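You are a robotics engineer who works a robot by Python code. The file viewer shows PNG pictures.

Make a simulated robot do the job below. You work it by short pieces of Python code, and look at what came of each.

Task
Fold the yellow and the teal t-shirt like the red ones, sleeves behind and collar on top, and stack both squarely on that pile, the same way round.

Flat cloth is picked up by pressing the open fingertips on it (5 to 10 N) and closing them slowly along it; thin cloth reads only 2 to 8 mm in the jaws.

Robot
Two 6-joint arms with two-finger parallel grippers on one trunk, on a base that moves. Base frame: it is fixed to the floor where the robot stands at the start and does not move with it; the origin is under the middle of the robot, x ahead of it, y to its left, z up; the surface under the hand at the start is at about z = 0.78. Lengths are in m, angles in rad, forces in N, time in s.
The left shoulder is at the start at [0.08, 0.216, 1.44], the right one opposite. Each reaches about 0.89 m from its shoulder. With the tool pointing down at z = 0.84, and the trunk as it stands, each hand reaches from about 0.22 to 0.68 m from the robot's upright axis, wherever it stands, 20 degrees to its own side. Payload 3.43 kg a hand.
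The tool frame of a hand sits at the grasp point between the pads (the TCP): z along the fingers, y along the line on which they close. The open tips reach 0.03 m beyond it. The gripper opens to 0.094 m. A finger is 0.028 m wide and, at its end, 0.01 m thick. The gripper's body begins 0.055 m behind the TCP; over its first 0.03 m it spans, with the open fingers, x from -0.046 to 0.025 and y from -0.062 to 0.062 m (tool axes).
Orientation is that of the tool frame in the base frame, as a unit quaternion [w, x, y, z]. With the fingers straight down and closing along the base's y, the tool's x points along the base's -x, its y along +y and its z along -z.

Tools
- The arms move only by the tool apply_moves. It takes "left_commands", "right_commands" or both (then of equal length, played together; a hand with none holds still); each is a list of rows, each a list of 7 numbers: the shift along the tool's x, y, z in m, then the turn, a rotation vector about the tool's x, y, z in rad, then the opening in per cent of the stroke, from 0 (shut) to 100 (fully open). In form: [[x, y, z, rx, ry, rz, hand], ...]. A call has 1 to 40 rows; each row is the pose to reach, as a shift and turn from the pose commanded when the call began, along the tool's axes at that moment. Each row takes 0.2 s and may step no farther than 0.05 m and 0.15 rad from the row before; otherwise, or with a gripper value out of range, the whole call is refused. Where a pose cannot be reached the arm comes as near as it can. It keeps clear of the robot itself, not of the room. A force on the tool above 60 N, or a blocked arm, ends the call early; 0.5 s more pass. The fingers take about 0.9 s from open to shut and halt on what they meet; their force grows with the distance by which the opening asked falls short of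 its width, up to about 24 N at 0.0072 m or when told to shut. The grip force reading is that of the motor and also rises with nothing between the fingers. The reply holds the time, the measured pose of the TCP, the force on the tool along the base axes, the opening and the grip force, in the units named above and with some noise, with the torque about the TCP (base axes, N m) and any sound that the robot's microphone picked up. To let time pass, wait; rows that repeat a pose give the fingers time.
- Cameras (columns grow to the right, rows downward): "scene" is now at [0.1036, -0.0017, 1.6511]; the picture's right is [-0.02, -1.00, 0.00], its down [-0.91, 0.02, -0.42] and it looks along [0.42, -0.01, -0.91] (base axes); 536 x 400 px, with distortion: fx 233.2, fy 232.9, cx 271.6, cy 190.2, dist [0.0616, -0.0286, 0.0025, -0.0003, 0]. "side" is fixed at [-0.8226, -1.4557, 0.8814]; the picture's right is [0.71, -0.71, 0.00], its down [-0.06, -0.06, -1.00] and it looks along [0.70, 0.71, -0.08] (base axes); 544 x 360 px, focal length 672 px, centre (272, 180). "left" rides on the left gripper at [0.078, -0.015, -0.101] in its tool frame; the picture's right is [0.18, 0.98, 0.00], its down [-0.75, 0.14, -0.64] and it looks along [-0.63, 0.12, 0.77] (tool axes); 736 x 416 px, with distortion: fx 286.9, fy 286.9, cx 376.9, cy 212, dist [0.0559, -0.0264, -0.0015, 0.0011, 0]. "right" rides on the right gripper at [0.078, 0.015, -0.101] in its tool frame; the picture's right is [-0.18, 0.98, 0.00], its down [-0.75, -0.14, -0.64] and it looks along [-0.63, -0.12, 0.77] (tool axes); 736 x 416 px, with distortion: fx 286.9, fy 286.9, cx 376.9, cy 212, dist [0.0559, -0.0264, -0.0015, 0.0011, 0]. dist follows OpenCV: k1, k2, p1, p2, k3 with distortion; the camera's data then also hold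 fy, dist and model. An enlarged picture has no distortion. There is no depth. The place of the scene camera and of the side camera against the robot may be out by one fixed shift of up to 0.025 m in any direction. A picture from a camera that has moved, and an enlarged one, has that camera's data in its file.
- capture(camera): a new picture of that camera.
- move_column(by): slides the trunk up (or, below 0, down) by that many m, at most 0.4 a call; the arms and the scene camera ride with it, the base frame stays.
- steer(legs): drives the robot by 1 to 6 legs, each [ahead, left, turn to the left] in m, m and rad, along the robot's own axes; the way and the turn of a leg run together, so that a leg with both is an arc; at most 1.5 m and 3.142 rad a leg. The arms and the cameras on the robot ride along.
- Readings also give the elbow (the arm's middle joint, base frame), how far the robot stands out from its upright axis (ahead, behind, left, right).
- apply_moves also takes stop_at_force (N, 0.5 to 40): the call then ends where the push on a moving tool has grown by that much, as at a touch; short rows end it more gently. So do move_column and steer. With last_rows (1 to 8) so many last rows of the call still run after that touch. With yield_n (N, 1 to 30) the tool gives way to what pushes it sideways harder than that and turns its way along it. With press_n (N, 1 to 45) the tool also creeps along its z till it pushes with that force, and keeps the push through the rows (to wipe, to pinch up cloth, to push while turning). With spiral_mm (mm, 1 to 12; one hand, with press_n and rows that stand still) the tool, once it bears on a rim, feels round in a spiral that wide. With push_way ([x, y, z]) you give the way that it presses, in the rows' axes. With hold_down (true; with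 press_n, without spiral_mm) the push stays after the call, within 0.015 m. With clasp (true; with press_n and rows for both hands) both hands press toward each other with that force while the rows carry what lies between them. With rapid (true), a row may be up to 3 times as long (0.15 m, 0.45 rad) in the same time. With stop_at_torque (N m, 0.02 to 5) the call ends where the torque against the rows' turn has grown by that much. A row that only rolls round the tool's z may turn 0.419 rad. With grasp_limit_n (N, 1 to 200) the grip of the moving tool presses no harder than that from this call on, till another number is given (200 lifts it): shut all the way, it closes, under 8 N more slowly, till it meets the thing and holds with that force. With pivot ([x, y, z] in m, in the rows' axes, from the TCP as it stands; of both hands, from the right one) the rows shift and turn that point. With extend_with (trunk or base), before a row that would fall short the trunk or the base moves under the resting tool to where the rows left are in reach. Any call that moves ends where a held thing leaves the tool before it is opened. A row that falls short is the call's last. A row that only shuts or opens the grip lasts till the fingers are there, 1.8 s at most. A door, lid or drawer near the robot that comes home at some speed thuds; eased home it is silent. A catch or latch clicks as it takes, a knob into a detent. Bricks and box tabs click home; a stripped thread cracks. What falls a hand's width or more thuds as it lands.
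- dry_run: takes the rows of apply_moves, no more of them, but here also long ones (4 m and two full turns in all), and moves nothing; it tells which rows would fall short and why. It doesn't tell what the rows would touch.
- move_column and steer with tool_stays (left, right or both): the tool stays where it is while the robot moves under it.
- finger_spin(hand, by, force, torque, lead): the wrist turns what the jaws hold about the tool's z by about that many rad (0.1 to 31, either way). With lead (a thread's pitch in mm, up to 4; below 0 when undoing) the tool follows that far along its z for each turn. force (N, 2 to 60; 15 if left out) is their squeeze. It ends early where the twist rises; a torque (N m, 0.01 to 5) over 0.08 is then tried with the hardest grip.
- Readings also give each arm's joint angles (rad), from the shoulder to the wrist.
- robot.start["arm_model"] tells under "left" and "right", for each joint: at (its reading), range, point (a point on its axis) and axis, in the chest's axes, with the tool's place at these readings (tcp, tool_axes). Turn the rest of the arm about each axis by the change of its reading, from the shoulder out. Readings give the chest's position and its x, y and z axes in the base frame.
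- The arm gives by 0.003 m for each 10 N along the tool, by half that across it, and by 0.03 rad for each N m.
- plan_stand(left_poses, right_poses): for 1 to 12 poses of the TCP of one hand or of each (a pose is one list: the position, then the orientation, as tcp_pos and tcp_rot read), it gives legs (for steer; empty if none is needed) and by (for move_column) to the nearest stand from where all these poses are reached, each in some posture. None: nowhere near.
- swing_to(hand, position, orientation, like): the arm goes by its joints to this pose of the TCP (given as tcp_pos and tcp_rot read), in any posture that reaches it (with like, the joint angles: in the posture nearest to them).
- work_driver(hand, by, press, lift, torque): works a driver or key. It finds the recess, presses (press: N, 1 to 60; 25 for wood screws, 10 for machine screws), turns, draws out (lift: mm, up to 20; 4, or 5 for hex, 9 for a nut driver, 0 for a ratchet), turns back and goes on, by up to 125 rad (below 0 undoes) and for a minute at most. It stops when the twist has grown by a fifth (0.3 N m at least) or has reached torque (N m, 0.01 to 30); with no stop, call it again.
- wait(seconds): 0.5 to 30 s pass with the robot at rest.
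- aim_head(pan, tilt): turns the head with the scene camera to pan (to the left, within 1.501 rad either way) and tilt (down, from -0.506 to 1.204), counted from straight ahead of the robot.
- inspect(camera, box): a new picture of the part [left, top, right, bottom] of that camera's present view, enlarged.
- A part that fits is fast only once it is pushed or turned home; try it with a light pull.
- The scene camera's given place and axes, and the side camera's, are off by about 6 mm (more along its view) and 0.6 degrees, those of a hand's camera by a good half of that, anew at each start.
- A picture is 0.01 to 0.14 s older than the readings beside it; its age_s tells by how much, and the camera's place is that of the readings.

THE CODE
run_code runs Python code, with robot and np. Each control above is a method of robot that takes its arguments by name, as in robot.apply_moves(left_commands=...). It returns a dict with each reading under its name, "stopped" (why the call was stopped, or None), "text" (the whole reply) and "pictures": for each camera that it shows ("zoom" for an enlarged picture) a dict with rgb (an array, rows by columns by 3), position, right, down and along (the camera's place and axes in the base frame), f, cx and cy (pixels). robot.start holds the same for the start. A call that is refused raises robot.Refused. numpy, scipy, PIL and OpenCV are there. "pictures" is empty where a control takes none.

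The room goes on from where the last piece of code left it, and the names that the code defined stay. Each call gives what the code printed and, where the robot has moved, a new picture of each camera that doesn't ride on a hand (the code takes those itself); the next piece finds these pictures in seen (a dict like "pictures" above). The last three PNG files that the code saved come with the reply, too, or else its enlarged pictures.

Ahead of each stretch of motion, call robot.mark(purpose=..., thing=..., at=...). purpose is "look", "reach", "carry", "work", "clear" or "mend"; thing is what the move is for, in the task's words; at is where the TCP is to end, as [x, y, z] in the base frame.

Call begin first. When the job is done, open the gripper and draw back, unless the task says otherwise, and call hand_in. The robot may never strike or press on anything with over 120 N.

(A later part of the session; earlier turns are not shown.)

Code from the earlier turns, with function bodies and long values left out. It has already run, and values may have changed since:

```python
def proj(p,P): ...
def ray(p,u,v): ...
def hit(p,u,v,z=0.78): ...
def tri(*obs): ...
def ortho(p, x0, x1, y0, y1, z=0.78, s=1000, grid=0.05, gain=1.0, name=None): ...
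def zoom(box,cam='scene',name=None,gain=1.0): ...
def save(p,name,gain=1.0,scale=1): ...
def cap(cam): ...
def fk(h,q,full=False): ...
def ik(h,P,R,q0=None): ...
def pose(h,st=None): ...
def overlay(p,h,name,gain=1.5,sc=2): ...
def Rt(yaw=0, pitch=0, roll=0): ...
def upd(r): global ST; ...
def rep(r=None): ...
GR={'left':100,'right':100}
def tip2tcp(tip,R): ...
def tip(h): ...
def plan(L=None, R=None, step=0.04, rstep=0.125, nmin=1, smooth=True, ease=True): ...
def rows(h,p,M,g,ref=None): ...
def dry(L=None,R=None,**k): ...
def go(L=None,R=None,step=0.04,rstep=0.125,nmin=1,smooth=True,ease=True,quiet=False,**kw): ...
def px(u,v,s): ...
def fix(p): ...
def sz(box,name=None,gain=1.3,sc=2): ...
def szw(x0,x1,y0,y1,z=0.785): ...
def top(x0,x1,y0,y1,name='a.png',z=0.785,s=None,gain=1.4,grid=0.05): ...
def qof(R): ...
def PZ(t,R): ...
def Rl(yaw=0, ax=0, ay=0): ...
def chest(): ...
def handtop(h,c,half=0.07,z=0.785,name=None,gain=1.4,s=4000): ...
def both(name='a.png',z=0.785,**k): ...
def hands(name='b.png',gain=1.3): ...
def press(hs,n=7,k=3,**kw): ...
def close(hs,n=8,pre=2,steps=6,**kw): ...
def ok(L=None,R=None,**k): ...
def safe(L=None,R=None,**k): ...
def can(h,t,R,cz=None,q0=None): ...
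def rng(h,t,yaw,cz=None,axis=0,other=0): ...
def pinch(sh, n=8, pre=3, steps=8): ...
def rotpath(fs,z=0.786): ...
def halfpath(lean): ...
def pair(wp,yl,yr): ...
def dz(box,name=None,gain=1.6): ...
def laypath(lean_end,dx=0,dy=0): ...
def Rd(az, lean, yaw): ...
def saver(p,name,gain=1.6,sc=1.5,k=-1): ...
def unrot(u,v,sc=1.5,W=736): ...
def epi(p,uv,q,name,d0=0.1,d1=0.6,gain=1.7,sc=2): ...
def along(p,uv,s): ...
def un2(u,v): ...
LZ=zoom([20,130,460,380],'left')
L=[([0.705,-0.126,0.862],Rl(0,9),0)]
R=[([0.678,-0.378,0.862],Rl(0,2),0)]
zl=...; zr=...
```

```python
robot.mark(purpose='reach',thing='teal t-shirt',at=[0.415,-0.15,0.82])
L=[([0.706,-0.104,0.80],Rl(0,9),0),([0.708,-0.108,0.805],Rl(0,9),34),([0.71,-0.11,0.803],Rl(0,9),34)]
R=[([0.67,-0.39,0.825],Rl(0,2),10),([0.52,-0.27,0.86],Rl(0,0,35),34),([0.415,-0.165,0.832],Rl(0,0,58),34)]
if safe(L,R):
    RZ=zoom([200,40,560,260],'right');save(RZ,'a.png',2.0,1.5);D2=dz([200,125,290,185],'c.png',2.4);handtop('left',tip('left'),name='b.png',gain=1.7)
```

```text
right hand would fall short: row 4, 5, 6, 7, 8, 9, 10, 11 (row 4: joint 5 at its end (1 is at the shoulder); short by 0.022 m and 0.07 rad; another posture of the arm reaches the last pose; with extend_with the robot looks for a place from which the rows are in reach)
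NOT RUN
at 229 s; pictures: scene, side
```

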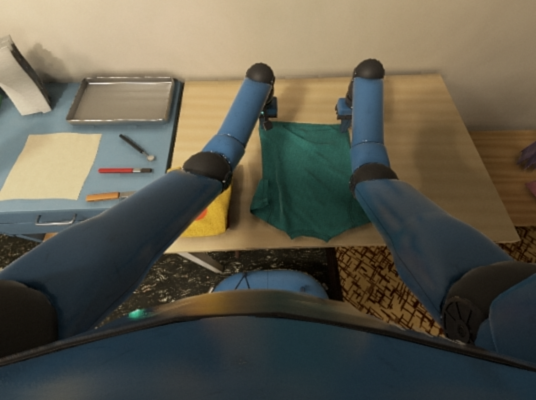

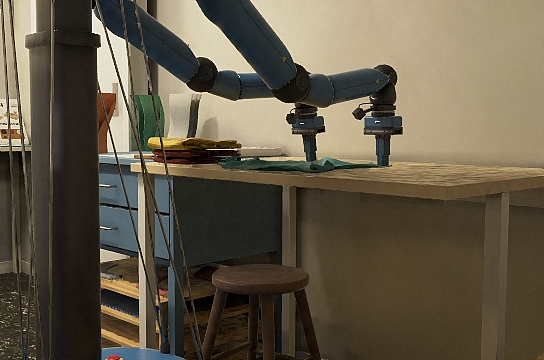

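```python
for t_,az,l in[([0.415,-0.165,0.832],90,58),([0.415,-0.10,0.80],90,58),([0.41,-0.28,0.81],90,58),([0.41,-0.28,0.81],100,58),([0.41,-0.28,0.81],110,58),([0.41,-0.28,0.81],80,58),([0.52,-0.27,0.86],60,42)]:
    q,e=can('right',t_,Rd(az,l,-90));print(t_,az,l,np.round(q,2),round(e,4))
for t_,ax,ay in[([0.71,-0.11,0.783],9,0),([0.71,-0.16,0.81],10,20),([0.71,-0.20,0.797],10,30),([0.71,-0.20,0.797],20,30),([0.71,-0.20,0.797],25,20),([0.71,-0.20,0.797],30,35),([0.71,-0.20,0.797],20,0)]:
    q,e=can('left',t_,Rl(0,ax,ay));print(t_,ax,ay,np.round(q,2),round(e,4))
```

```text
[0.415, -0.165, 0.832] 90 58 [ 0.15 -0.07  0.    1.99  1.07 -1.88  0.22] 0.0
[0.415, -0.1, 0.8] 90 58 [-0.05 -0.1   0.    1.91  1.02 -1.66  0.23] 0.0
[0.41, -0.28, 0.81] 90 58 [ 0.47 -0.05  0.    1.87  1.07 -2.01 -0.03] 0.0232
[0.41, -0.28, 0.81] 100 58 [ 0.42 -0.01  0.    1.81  1.05 -2.01 -0.12] 0.0459
[0.41, -0.28, 0.81] 110 58 [ 0.37  0.02  0.    1.75  1.02 -2.01 -0.22] 0.0682
[0.41, -0.28, 0.81] 80 58 [ 0.52 -0.09  0.    1.93  1.07 -2.01  0.06] 0.0004
[0.52, -0.27, 0.86] 60 42 [ 0.26  0.09  0.    2.06  0.73 -1.84  0.58] 0.0
[0.71, -0.11, 0.783] 9 0 [-0.37  0.86  0.    0.74 -0.06 -1.46  0.38] 0.0
[0.71, -0.16, 0.81] 10 20 [-0.55  1.15  0.    0.22 -0.39 -1.35  0.63] 0.0183
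[0.71, -0.2, 0.797] 10 30 [-0.64  1.12  0.    0.22 -0.51 -1.35  0.71] 0.0549
[0.71, -0.2, 0.797] 20 30 [-0.67  1.1   0.    0.22 -0.63 -1.28  0.8 ] 0.0372
[0.71, -0.2, 0.797] 25 20 [-0.65  1.09  0.    0.22 -0.58 -1.19  0.83] 0.0089
[0.71, -0.2, 0.797] 30 35 [-0.71  1.05  0.    0.22 -0.81 -1.26  0.93] 0.0334
[0.71, -0.2, 0.797] 20 0 [-0.53  0.87  0.    0.74 -0.18 -1.31  0.56] 0.0
at 229 s; pictures: none, as the robot has not moved
```

```python
R=[([0.665,-0.385,0.825],Rl(0,6),10),([0.50,-0.26,0.86],Rd(55,42,-75),34),([0.378,-0.155,0.832],Rd(58,58,-90),34)]
if safe(L,R):
    RZ=zoom([200,40,560,260],'right');save(RZ,'a.png',2.0,1.5);D2=dz([200,125,290,185],'c.png',2.4);handtop('left',tip('left'),name='b.png',gain=1.7)
```

```text
left [ 0.7048 -0.1087  0.828 ] F [ 0.4  0.3 -0.4] w 0.0326 g 0.0 q [-0.37  0.86  0.    0.81 -0.06 -1.52  0.37]
right [ 0.3656 -0.1768  0.8426] F [1.5 0.7 0.6] w 0.0331 g 0.0 q [ 0.04 -0.5   0.    2.31  0.87 -1.29  0.49]
t 232.5 stopped None base [0.0181, -0.0967, -0.006] chest [0.019, -0.0988, 1.2483]
["left joints allow a turn about the tool's z of: [3.316, -2.618]", "right joints allow a turn about the tool's z of: [2.443, -3.491]", 'stops so far: 1']
at 233 s; pictures: scene, side, a.png, c.png, b.png
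```

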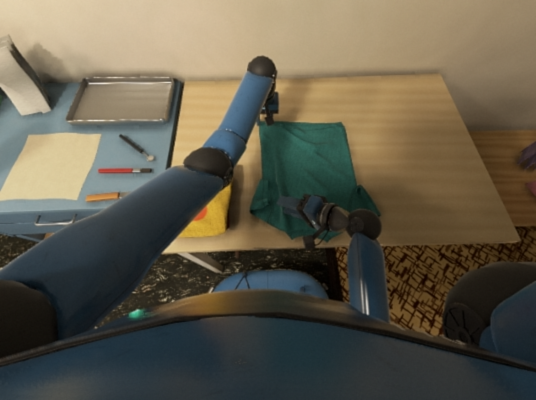

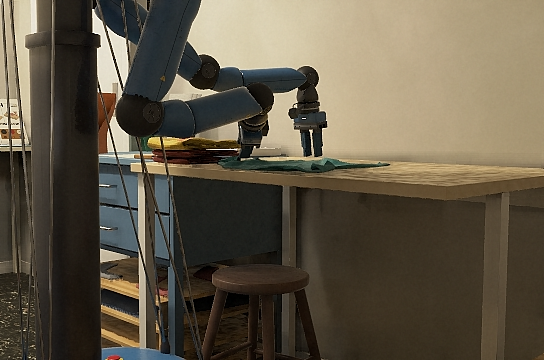

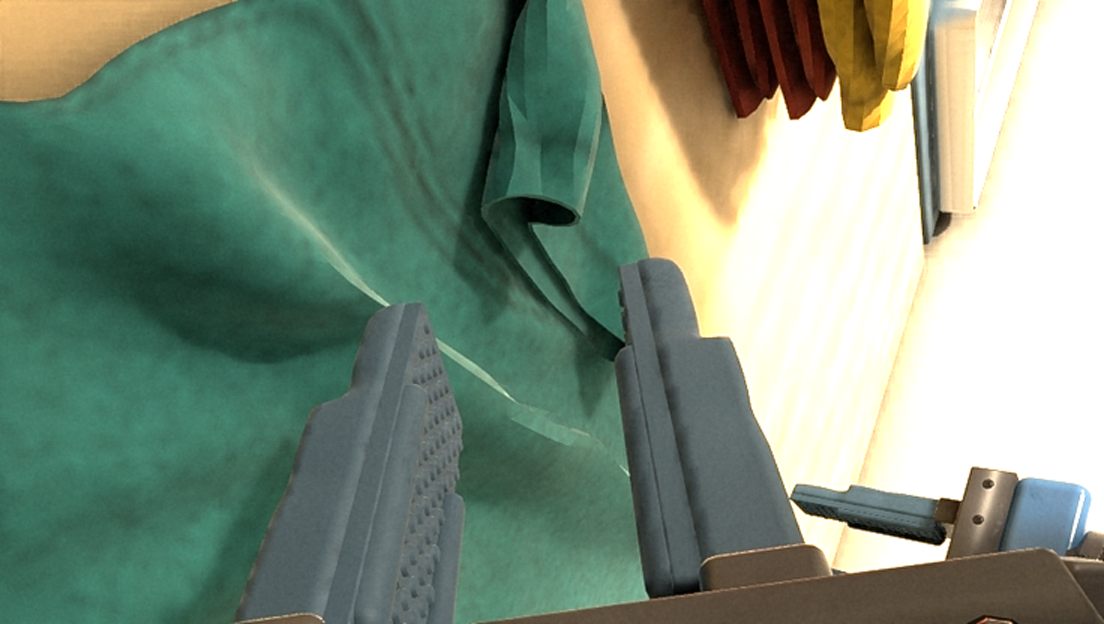

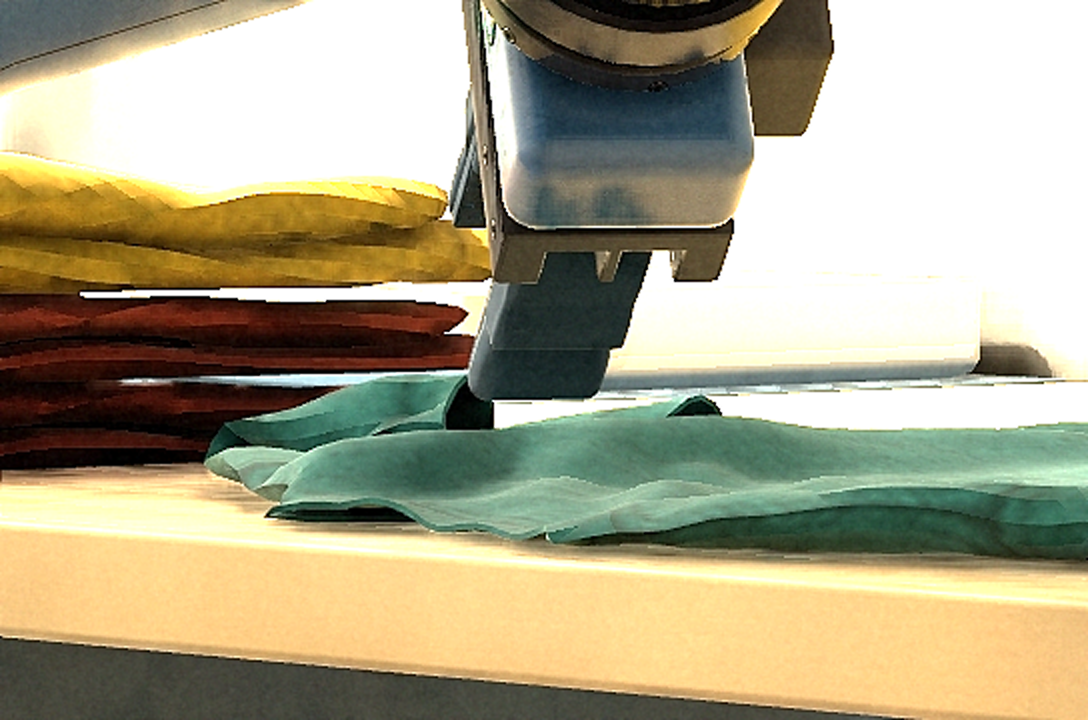

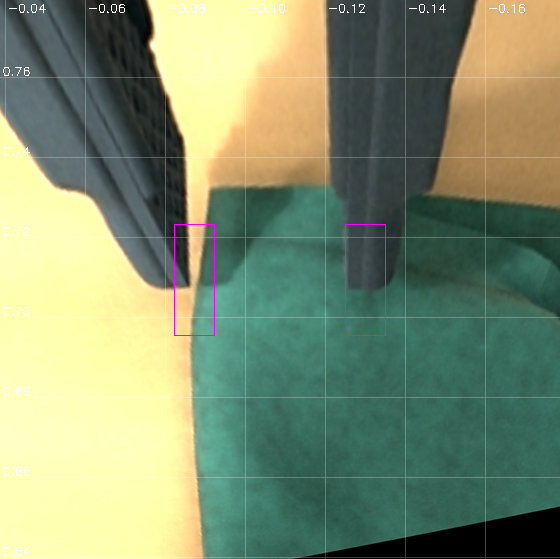

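```python
T3=sz([240,180,290,225])
epi(RZ,[px(483,210,1.5),px(580,217,1.5),px(470,275,1.5)],T3,'a.png',0.15,0.25,gain=2.2)
for s in(0.18,0.19,0.2,0.21): print(s,np.round(along(RZ,px(483,210,1.5),s),4),np.round(along(RZ,px(580,217,1.5),s),4))
```

```text
0.18 [ 0.3798 -0.1258  0.798 ] [ 0.3895 -0.1197  0.8145]
0.19 [ 0.3866 -0.1216  0.7919] [ 0.3967 -0.1152  0.8093]
0.2 [ 0.3933 -0.1174  0.7857] [ 0.404  -0.1107  0.8041]
0.21 [ 0.4    -0.1133  0.7796] [ 0.4113 -0.1062  0.799 ]
at 233 s; pictures: a.png
```

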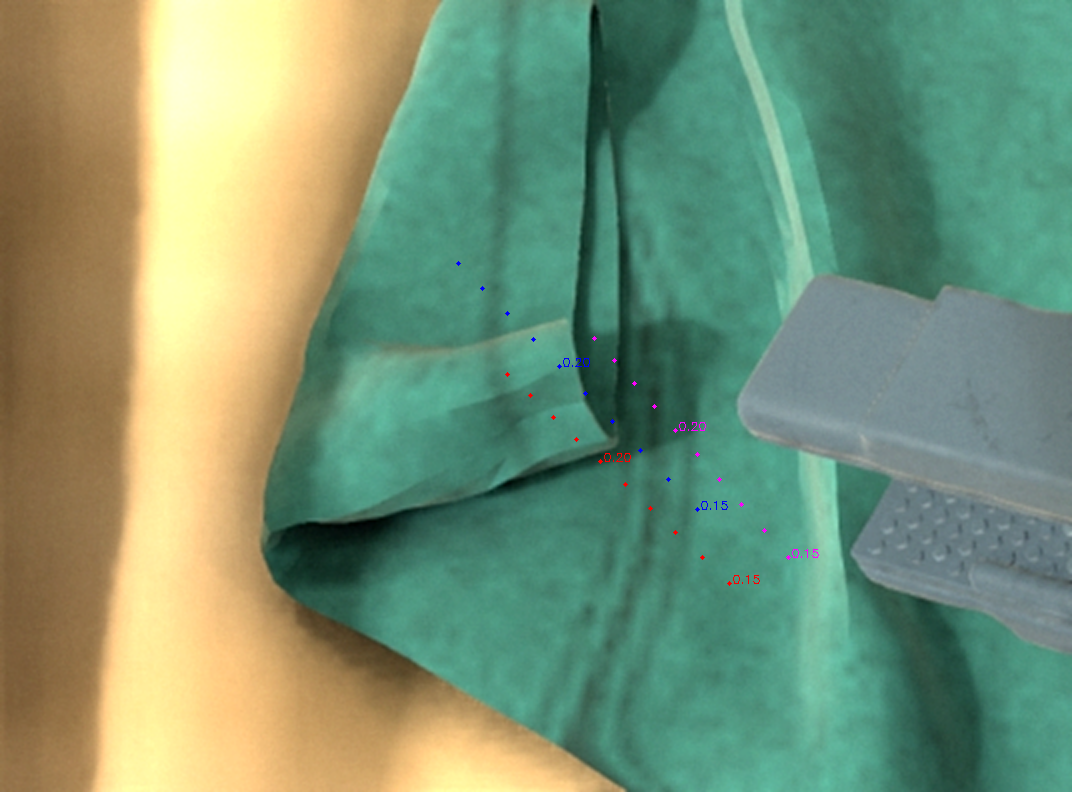

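```python
for t_,az,l in[([0.399,-0.0965,0.795],90,35),([0.399,-0.0965,0.795],80,35),([0.40,-0.2,0.82],70,40),([0.405,-0.285,0.803],65,42),([0.405,-0.285,0.803],55,42)]:
    q,e=can('right',t_,Rd(az,l,0));print(t_,az,l,np.round(q,2),round(e,4))
RC=Rd(85,35,0)
R=[([0.39,-0.125,0.835],Rd(72,42,-35),36),([0.398,-0.102,0.818],RC,36),([0.399,-0.0965,0.7955],RC,36)]
L=[([0.711,-0.1105,0.80],Rl(0,9),34),([0.713,-0.111,0.792],Rl(0,9),34),([0.713,-0.111,0.786],Rl(0,9),34)]
if safe(L,R,step=0.02):
    RZ=zoom([240,60,520,230],'right');saver(RZ,'a.png',2.0,1.5,2);D2=dz([200,125,290,185],'c.png',2.4)
```

```text
[0.399, -0.0965, 0.795] 90 35 [-0.27 -0.08  0.    2.09  0.6  -1.79 -1.1 ] 0.0
[0.399, -0.0965, 0.795] 80 35 [-0.3  -0.14  0.    2.15  0.54 -1.69 -0.94] 0.0
[0.4, -0.2, 0.82] 70 40 [ 0.11 -0.23  0.    2.28  0.69 -1.79 -1.08] 0.0
[0.405, -0.285, 0.803] 65 42 [ 0.44 -0.21  0.    2.19  0.78 -1.87 -1.29] 0.0
[0.405, -0.285, 0.803] 55 42 [ 0.43 -0.29  0.    2.26  0.73 -1.74 -1.18] 0.0
left [ 0.7082 -0.1111  0.8154] F [-0.4  1.   0. ] w 0.0288 g 0.0 q [-0.37  0.87  0.    0.74 -0.06 -1.46  0.38]
right [ 0.397  -0.1132  0.8199] F [0.7 1.4 1.9] w 0.0331 g 0.0 q [-0.29 -0.11  0.    2.13  0.57 -1.74 -1.02]
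t 237.2 stopped None base [0.0181, -0.0967, -0.006] chest [0.0189, -0.0987, 1.2483]
["left joints allow a turn about the tool's z of: [3.316, -2.618]", "right joints allow a turn about the tool's z of: [4.014, -1.92]", 'stops so far: 1']
at 237 s; pictures: scene, side, a.png, c.png
```

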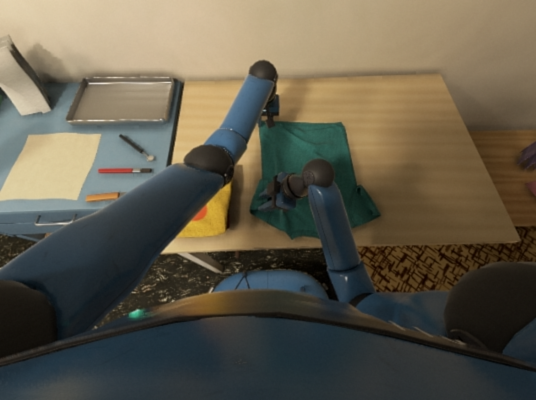

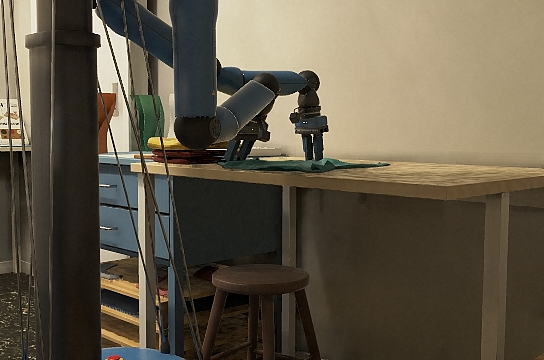

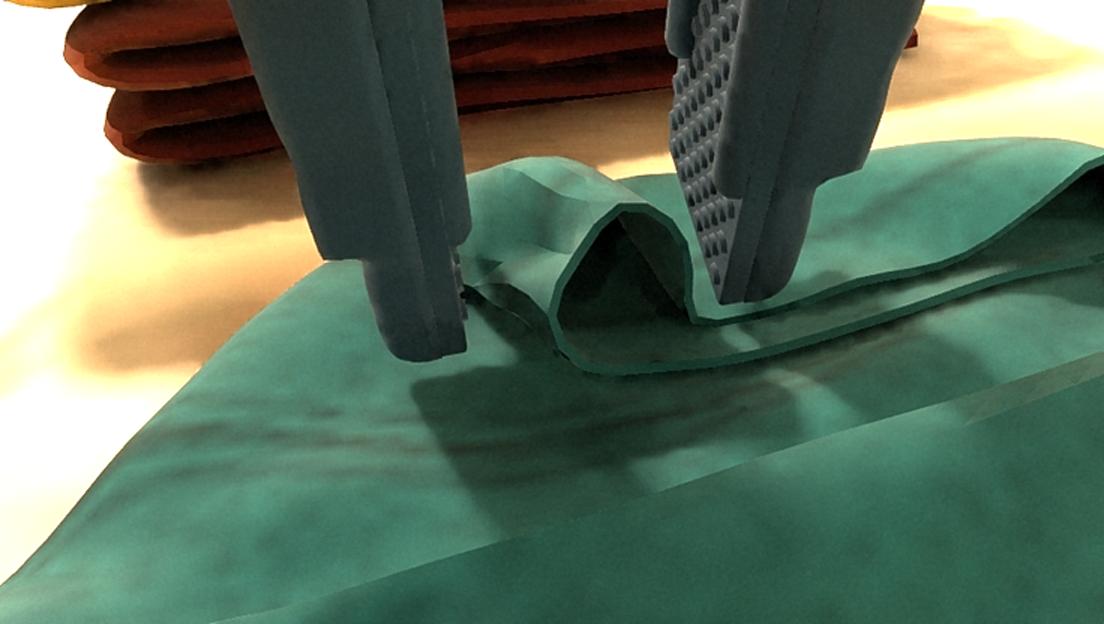

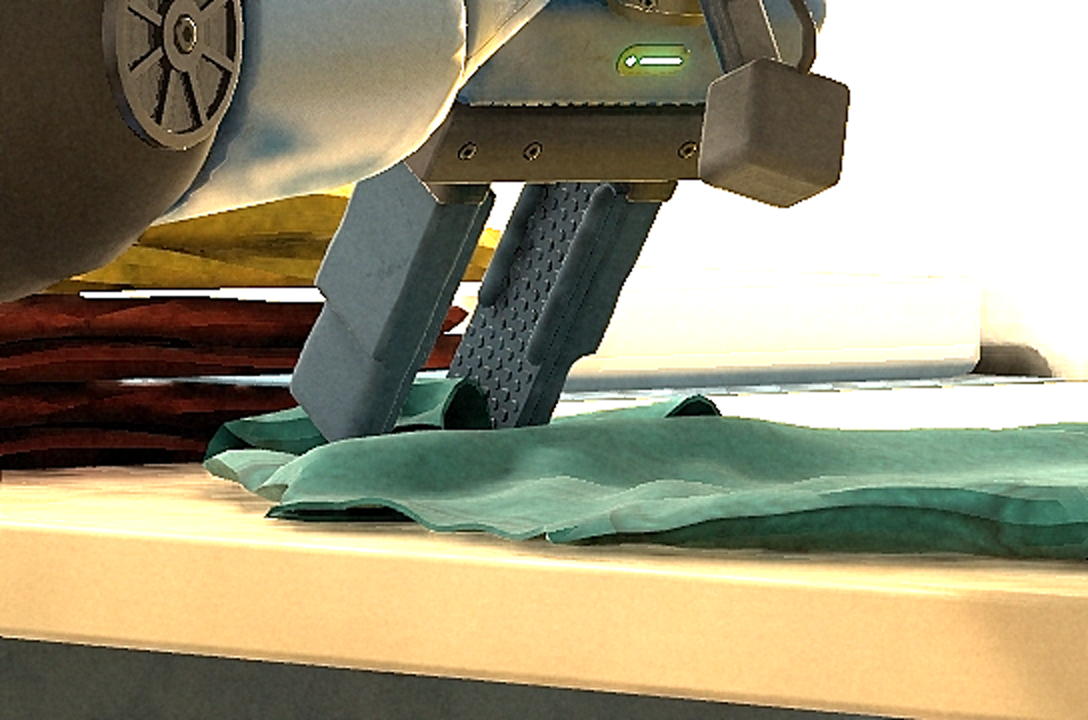

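```python
go(None,[([0.401,-0.0965,0.7935],RC,24),([0.402,-0.0965,0.7935],RC,0)],nmin=6,quiet=True)
GR['left']=30.6
pinch({'left':[0,-0.010]},pre=4,steps=7)
hands('b.png',1.7);RZ=zoom([240,60,520,230],'right');saver(RZ,'a.png',2.0,1.5,2)
```

```text
left [ 0.7098 -0.1206  0.8137] F [0.5 3.5 7.7] w 0.0036 g 10.8 q [-0.39  0.91  0.    0.66 -0.06 -1.42  0.39]
right [ 0.3999 -0.1133  0.8187] F [-0.2  0.9  0.6] w 0.0026 g 24.1 q [-0.28 -0.1   0.    2.11  0.58 -1.74 -1.03]
t 243.0 stopped None base [0.0181, -0.0967, -0.006] chest [0.0176, -0.0983, 1.2483]
at 243 s; pictures: scene, side, b.png, a.png
```

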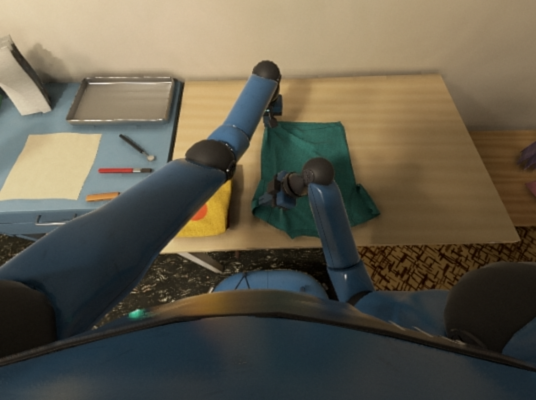

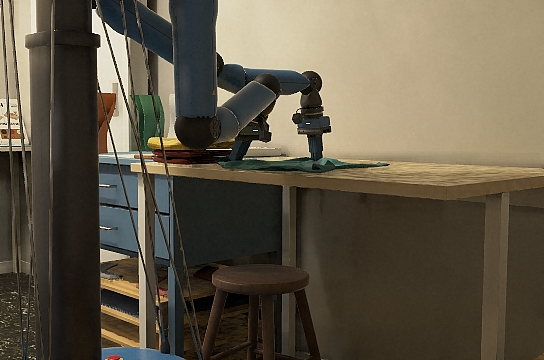

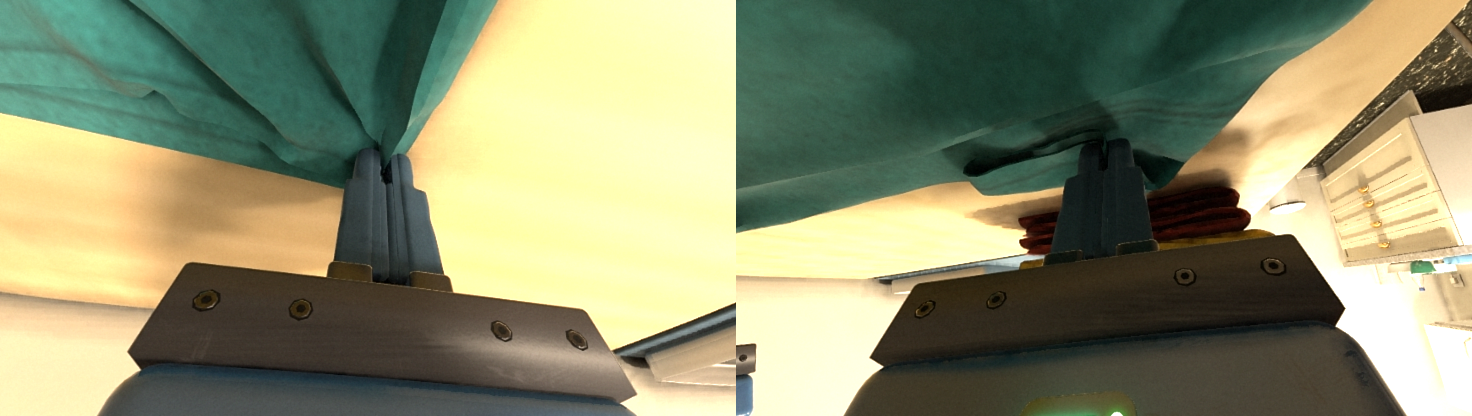

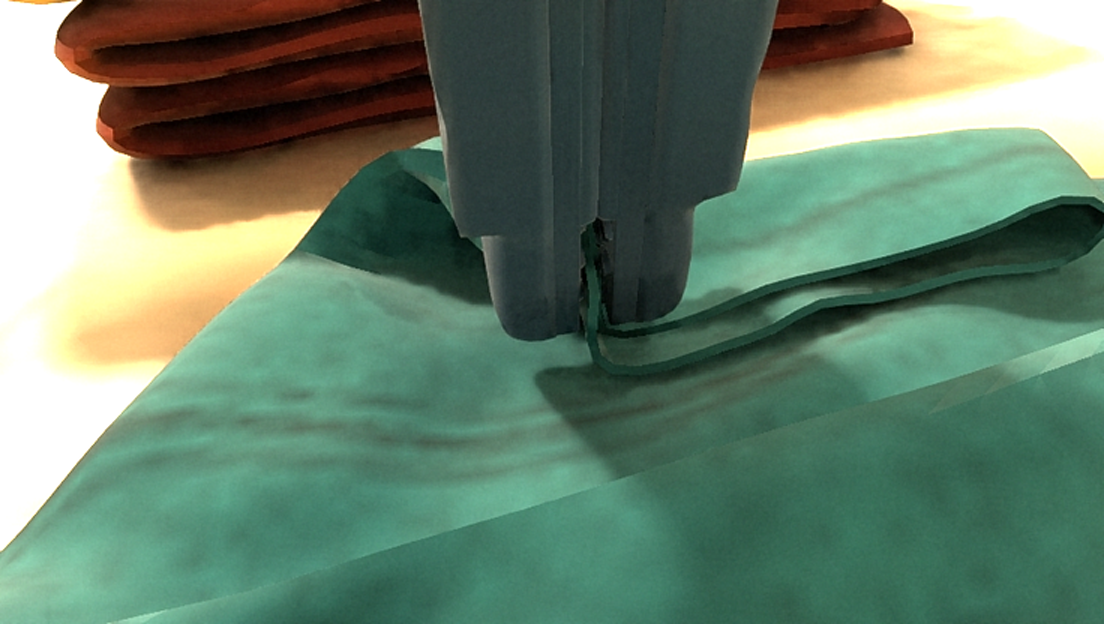

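```python
robot.mark(purpose='work',thing='teal t-shirt',at=[0.39,-0.29,0.83])
L=[];R=[]
for f in [0.2,0.4,0.6,0.8,1.0]:
    th=np.pi*f
    L.append(([0.714,-0.151+0.0305*np.cos(th),0.785+0.011*f+0.022*np.sin(th)],Rl(0,9+13*f,12*f),0))
    R.append(([0.402-0.002*f,-0.0965-0.172*f,0.794+0.012*f+0.045*np.sin(th)],Rd(85-17*f,35+5*f,22*f),0))
if safe(L,R,step=0.025,rstep=0.1):
    top(0.25,0.78,-0.5,0.02,'a.png',gain=1.8);hands('b.png',1.7);D2=dz([200,125,400,195],'c.png',2.4)
```

```text
left [ 0.7028 -0.188   0.8203] F [0.6 0.4 4.9] w 0.0034 g 10.0 q [-0.58  0.96  0.    0.51 -0.4  -1.29  0.65]
right [ 0.3928 -0.2862  0.8292] F [ 2.6  0.3 -0.4] w 0.0026 g 23.9 q [ 0.36 -0.21  0.    2.22  0.74 -1.89 -1.65]
t 245.2 stopped None base [0.0181, -0.0967, -0.006] chest [0.0183, -0.0983, 1.2483]
["left joints allow a turn about the tool's z of: [3.665, -2.269]", "right joints allow a turn about the tool's z of: [4.538, -1.222]", 'stops so far: 1']
at 245 s; pictures: scene, side, a.png, b.png, c.png
```

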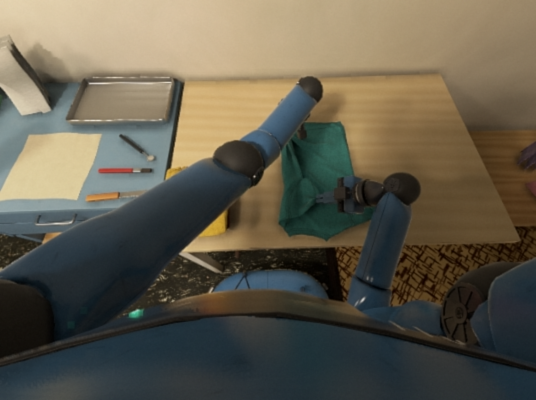

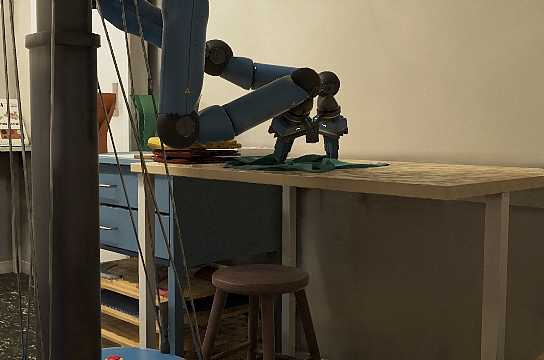

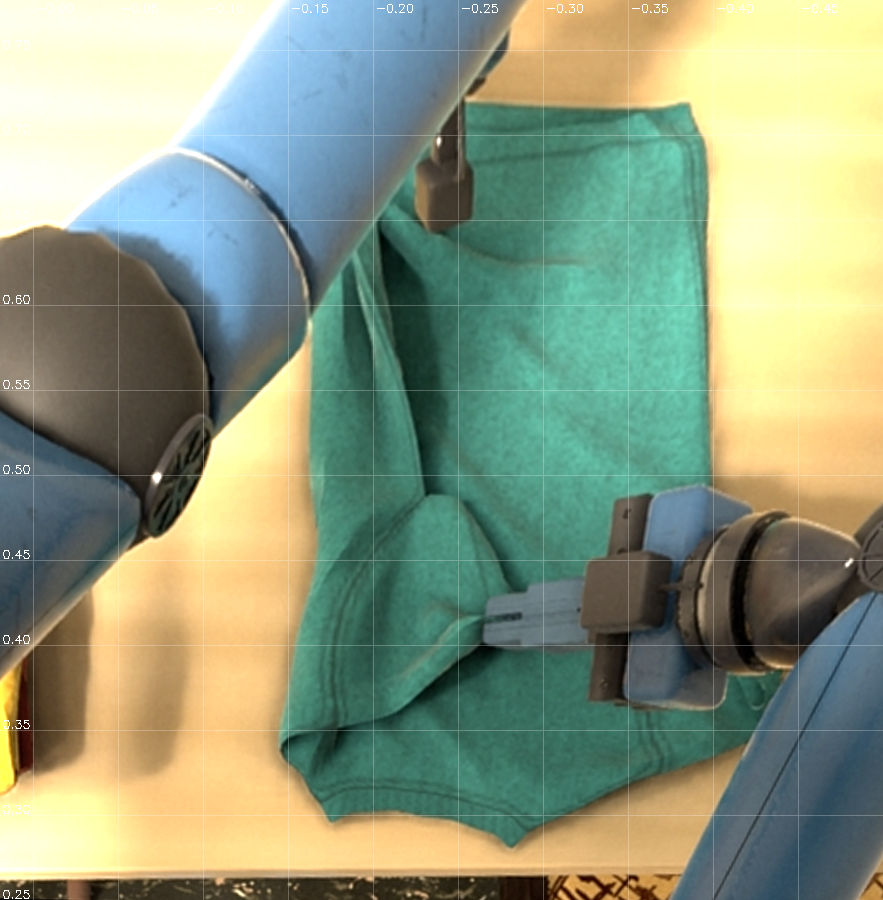

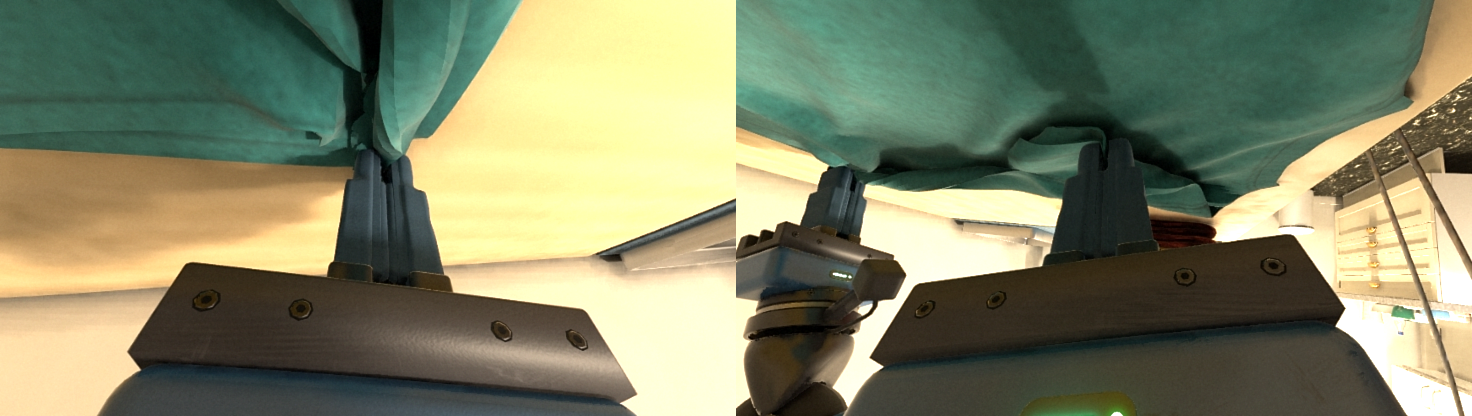

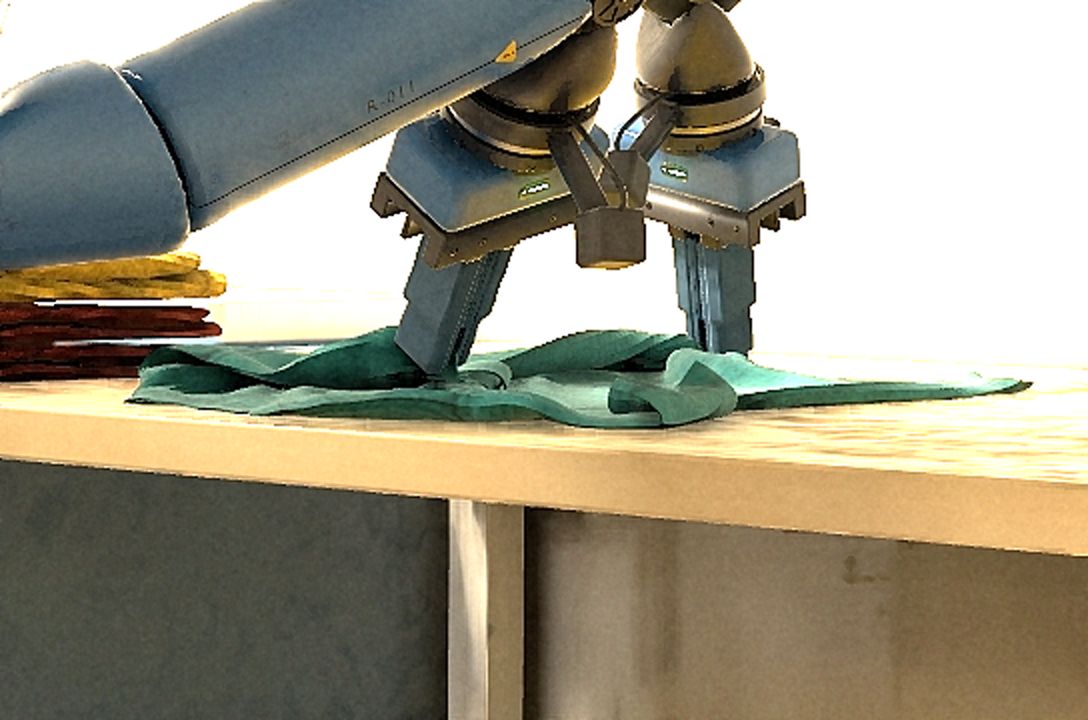

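```python
robot.mark(purpose='clear',thing='teal t-shirt',at=[0.70,-0.21,0.85])
L=[([0.713,-0.19,0.798],Rl(0,22,12),22),([0.712,-0.212,0.808],Rl(0,24,8),24),([0.69,-0.215,0.84],Rl(0,22,0),30)]
R=[([0.40,-0.27,0.805],Rd(68,40,22),20),([0.402,-0.275,0.825],Rd(66,40,15),26),([0.44,-0.30,0.85],Rd(55,40,0),30)]
if safe(L,R,step=0.02,quiet=True):
    robot.mark(purpose='reach',thing='teal t-shirt',at=[0.69,-0.375,0.835])
    L=[([0.56,-0.20,0.86],Rl(0,25,-15),32),([0.44,-0.24,0.85],Rl(0,25,-40),34)]
    R=[([0.60,-0.37,0.84],Rl(0,14,8),34),([0.692,-0.374,0.805],Rl(0,2,0),34)]
    if safe(L,R):
        top(0.25,0.78,-0.5,0.02,'a.png',gain=1.8);hands('b.png',1.7);handtop('right',tip('right'),name='c.png',gain=1.7)
```

```text
left [ 0.4293 -0.2219  0.8707] F [-0.3  3.9 -2.2] w 0.0305 g 0.0 q [-0.7  -0.01  0.    2.1   0.23 -1.3   0.74]
right [ 0.6909 -0.3733  0.8353] F [-0.9  0.1 -0.5] w 0.0317 g 0.1 q [ 0.1   0.73  0.    1.07  0.   -1.76 -0.1 ]
t 250.5 stopped None base [0.0181, -0.0967, -0.006] chest [0.0188, -0.0988, 1.2483]
["left joints allow a turn about the tool's z of: [3.665, -2.269]", "right joints allow a turn about the tool's z of: [2.967, -2.793]", 'stops so far: 1']
at 251 s; pictures: scene, side, a.png, b.png, c.png
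```

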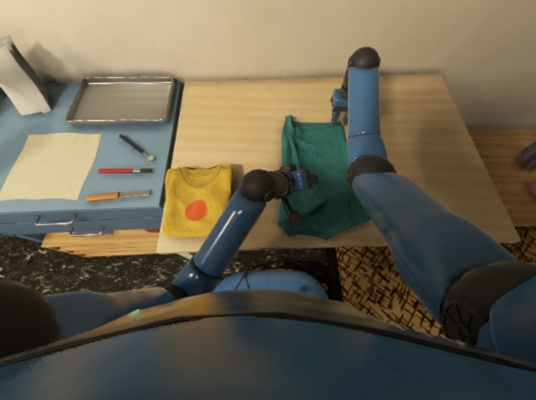

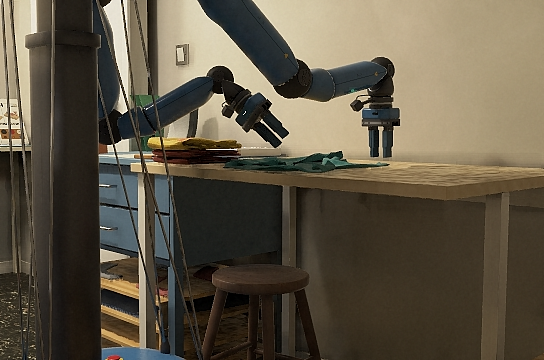

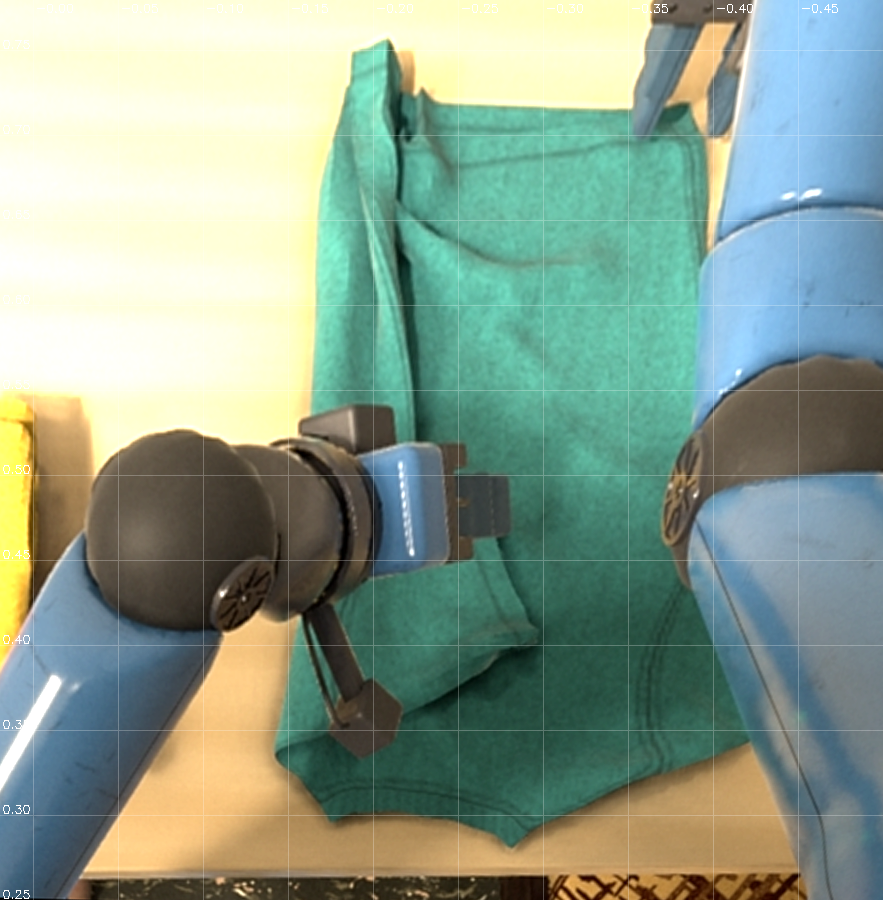

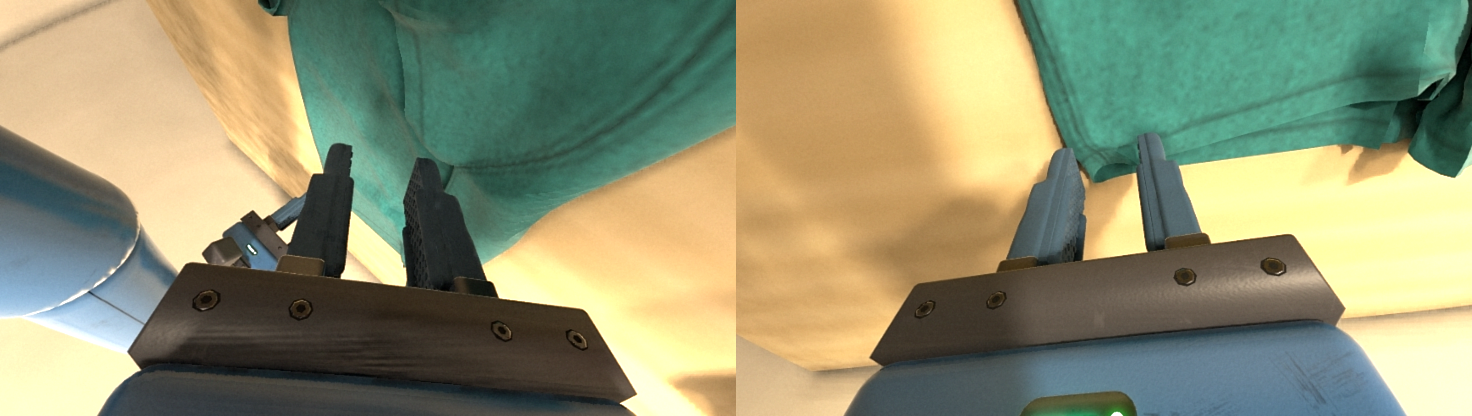

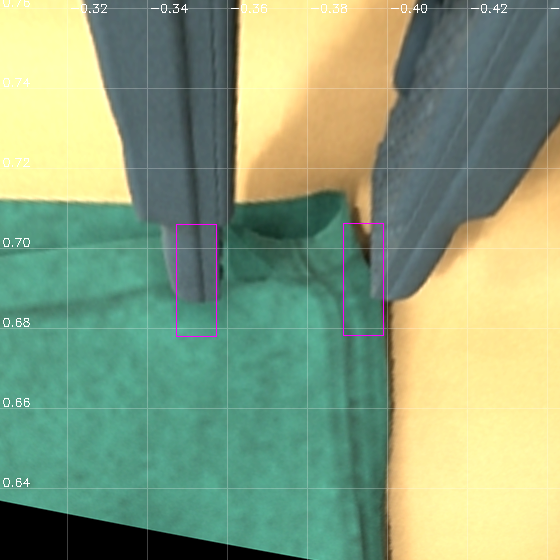

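```python
T3=szw(0.58,0.77,-0.28,-0.12,0.79);save(T3,'a.png',2.0,2)
RZ=zoom([590,20,735,200],'right');save(RZ,'b.png',2.0,1.5)
D2=dz([280,140,360,180],'c.png',2.4)
```

```text
at 251 s; pictures: a.png, b.png, c.png
```

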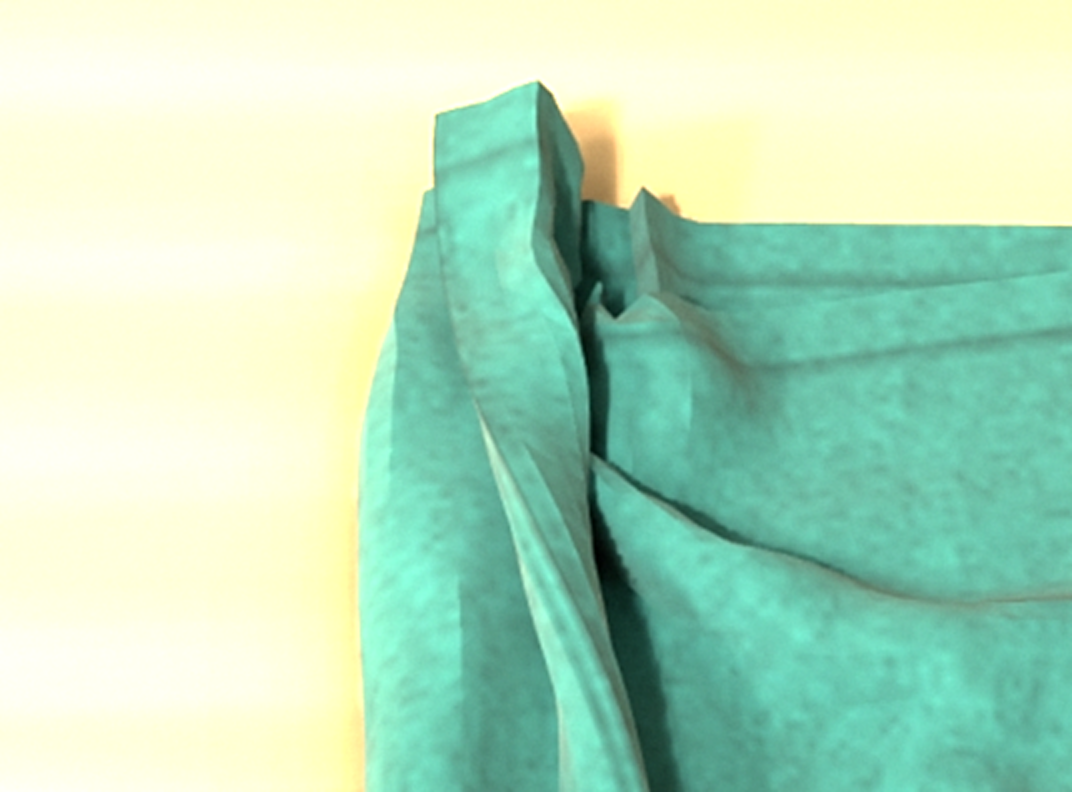

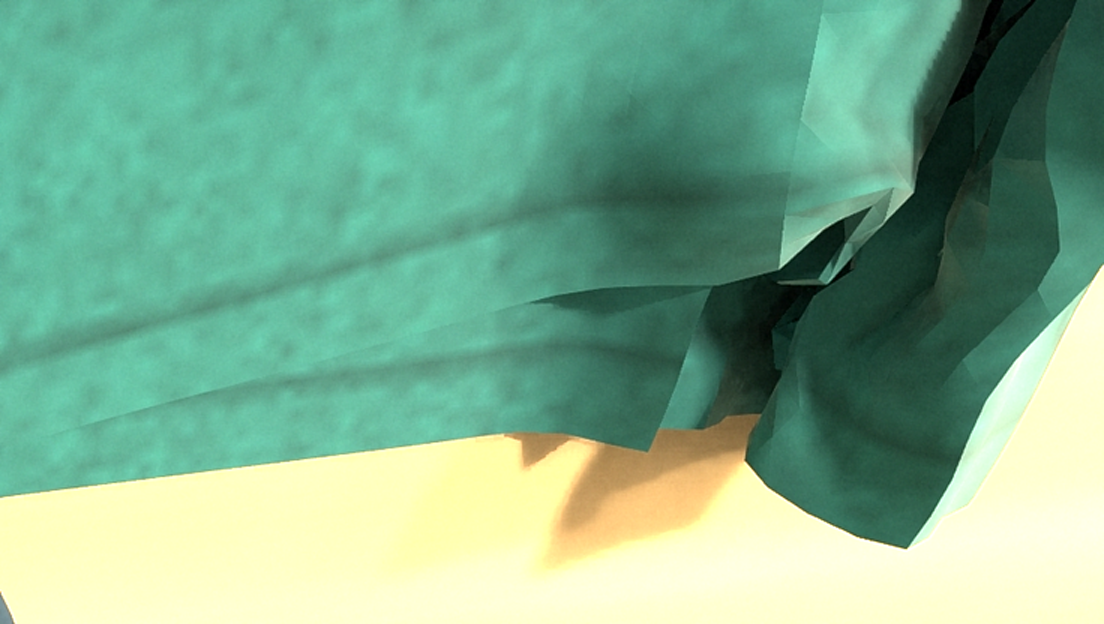

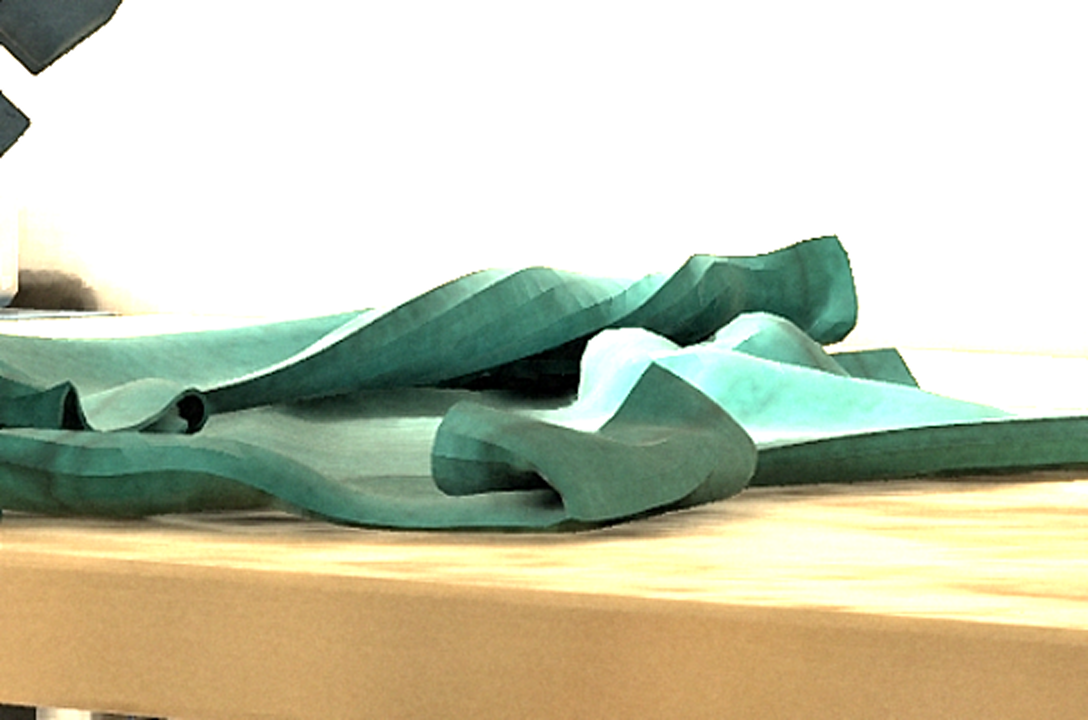

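```python
robot.mark(purpose='reach',thing='teal t-shirt',at=[0.36,-0.40,0.825])
upd(robot.move_column(by=0.08))
L=[([0.385,-0.33,0.865],Rd(-75,46,45),36),([0.358,-0.392,0.832],Rd(-82,42,0),36)]
R=[([0.692,-0.374,0.83],Rl(0,3,0),34),([0.692,-0.374,0.803],Rl(0,1,0),34)]
if safe(L,R):
    LZ=zoom([220,30,540,230],'left');saver(LZ,'a.png',2.0,1.5,2);D2=dz([260,135,340,185],'c.png',2.4);T3=szw(0.30,0.47,-0.48,-0.35,0.79);save(T3,'b.png',2.2,2)
```

```text
left [ 0.3551 -0.3722  0.8544] F [-0.1  2.8 -0.8] w 0.0334 g 0.1 q [-0.98  0.19  0.    1.58  0.34 -1.1  -0.51]
right [ 0.6923 -0.374   0.8337] F [-0.6  0.5  2.4] w 0.0317 g 0.1 q [ 0.1   0.77  0.    0.74  0.   -1.5  -0.09]
t 255.0 stopped None base [0.0181, -0.0967, -0.006] chest [0.0189, -0.0988, 1.3286]
["left joints allow a turn about the tool's z of: [2.443, -3.491]", "right joints allow a turn about the tool's z of: [2.967, -2.793]", 'stops so far: 1']
at 255 s; pictures: scene, side, a.png, c.png, b.png
```

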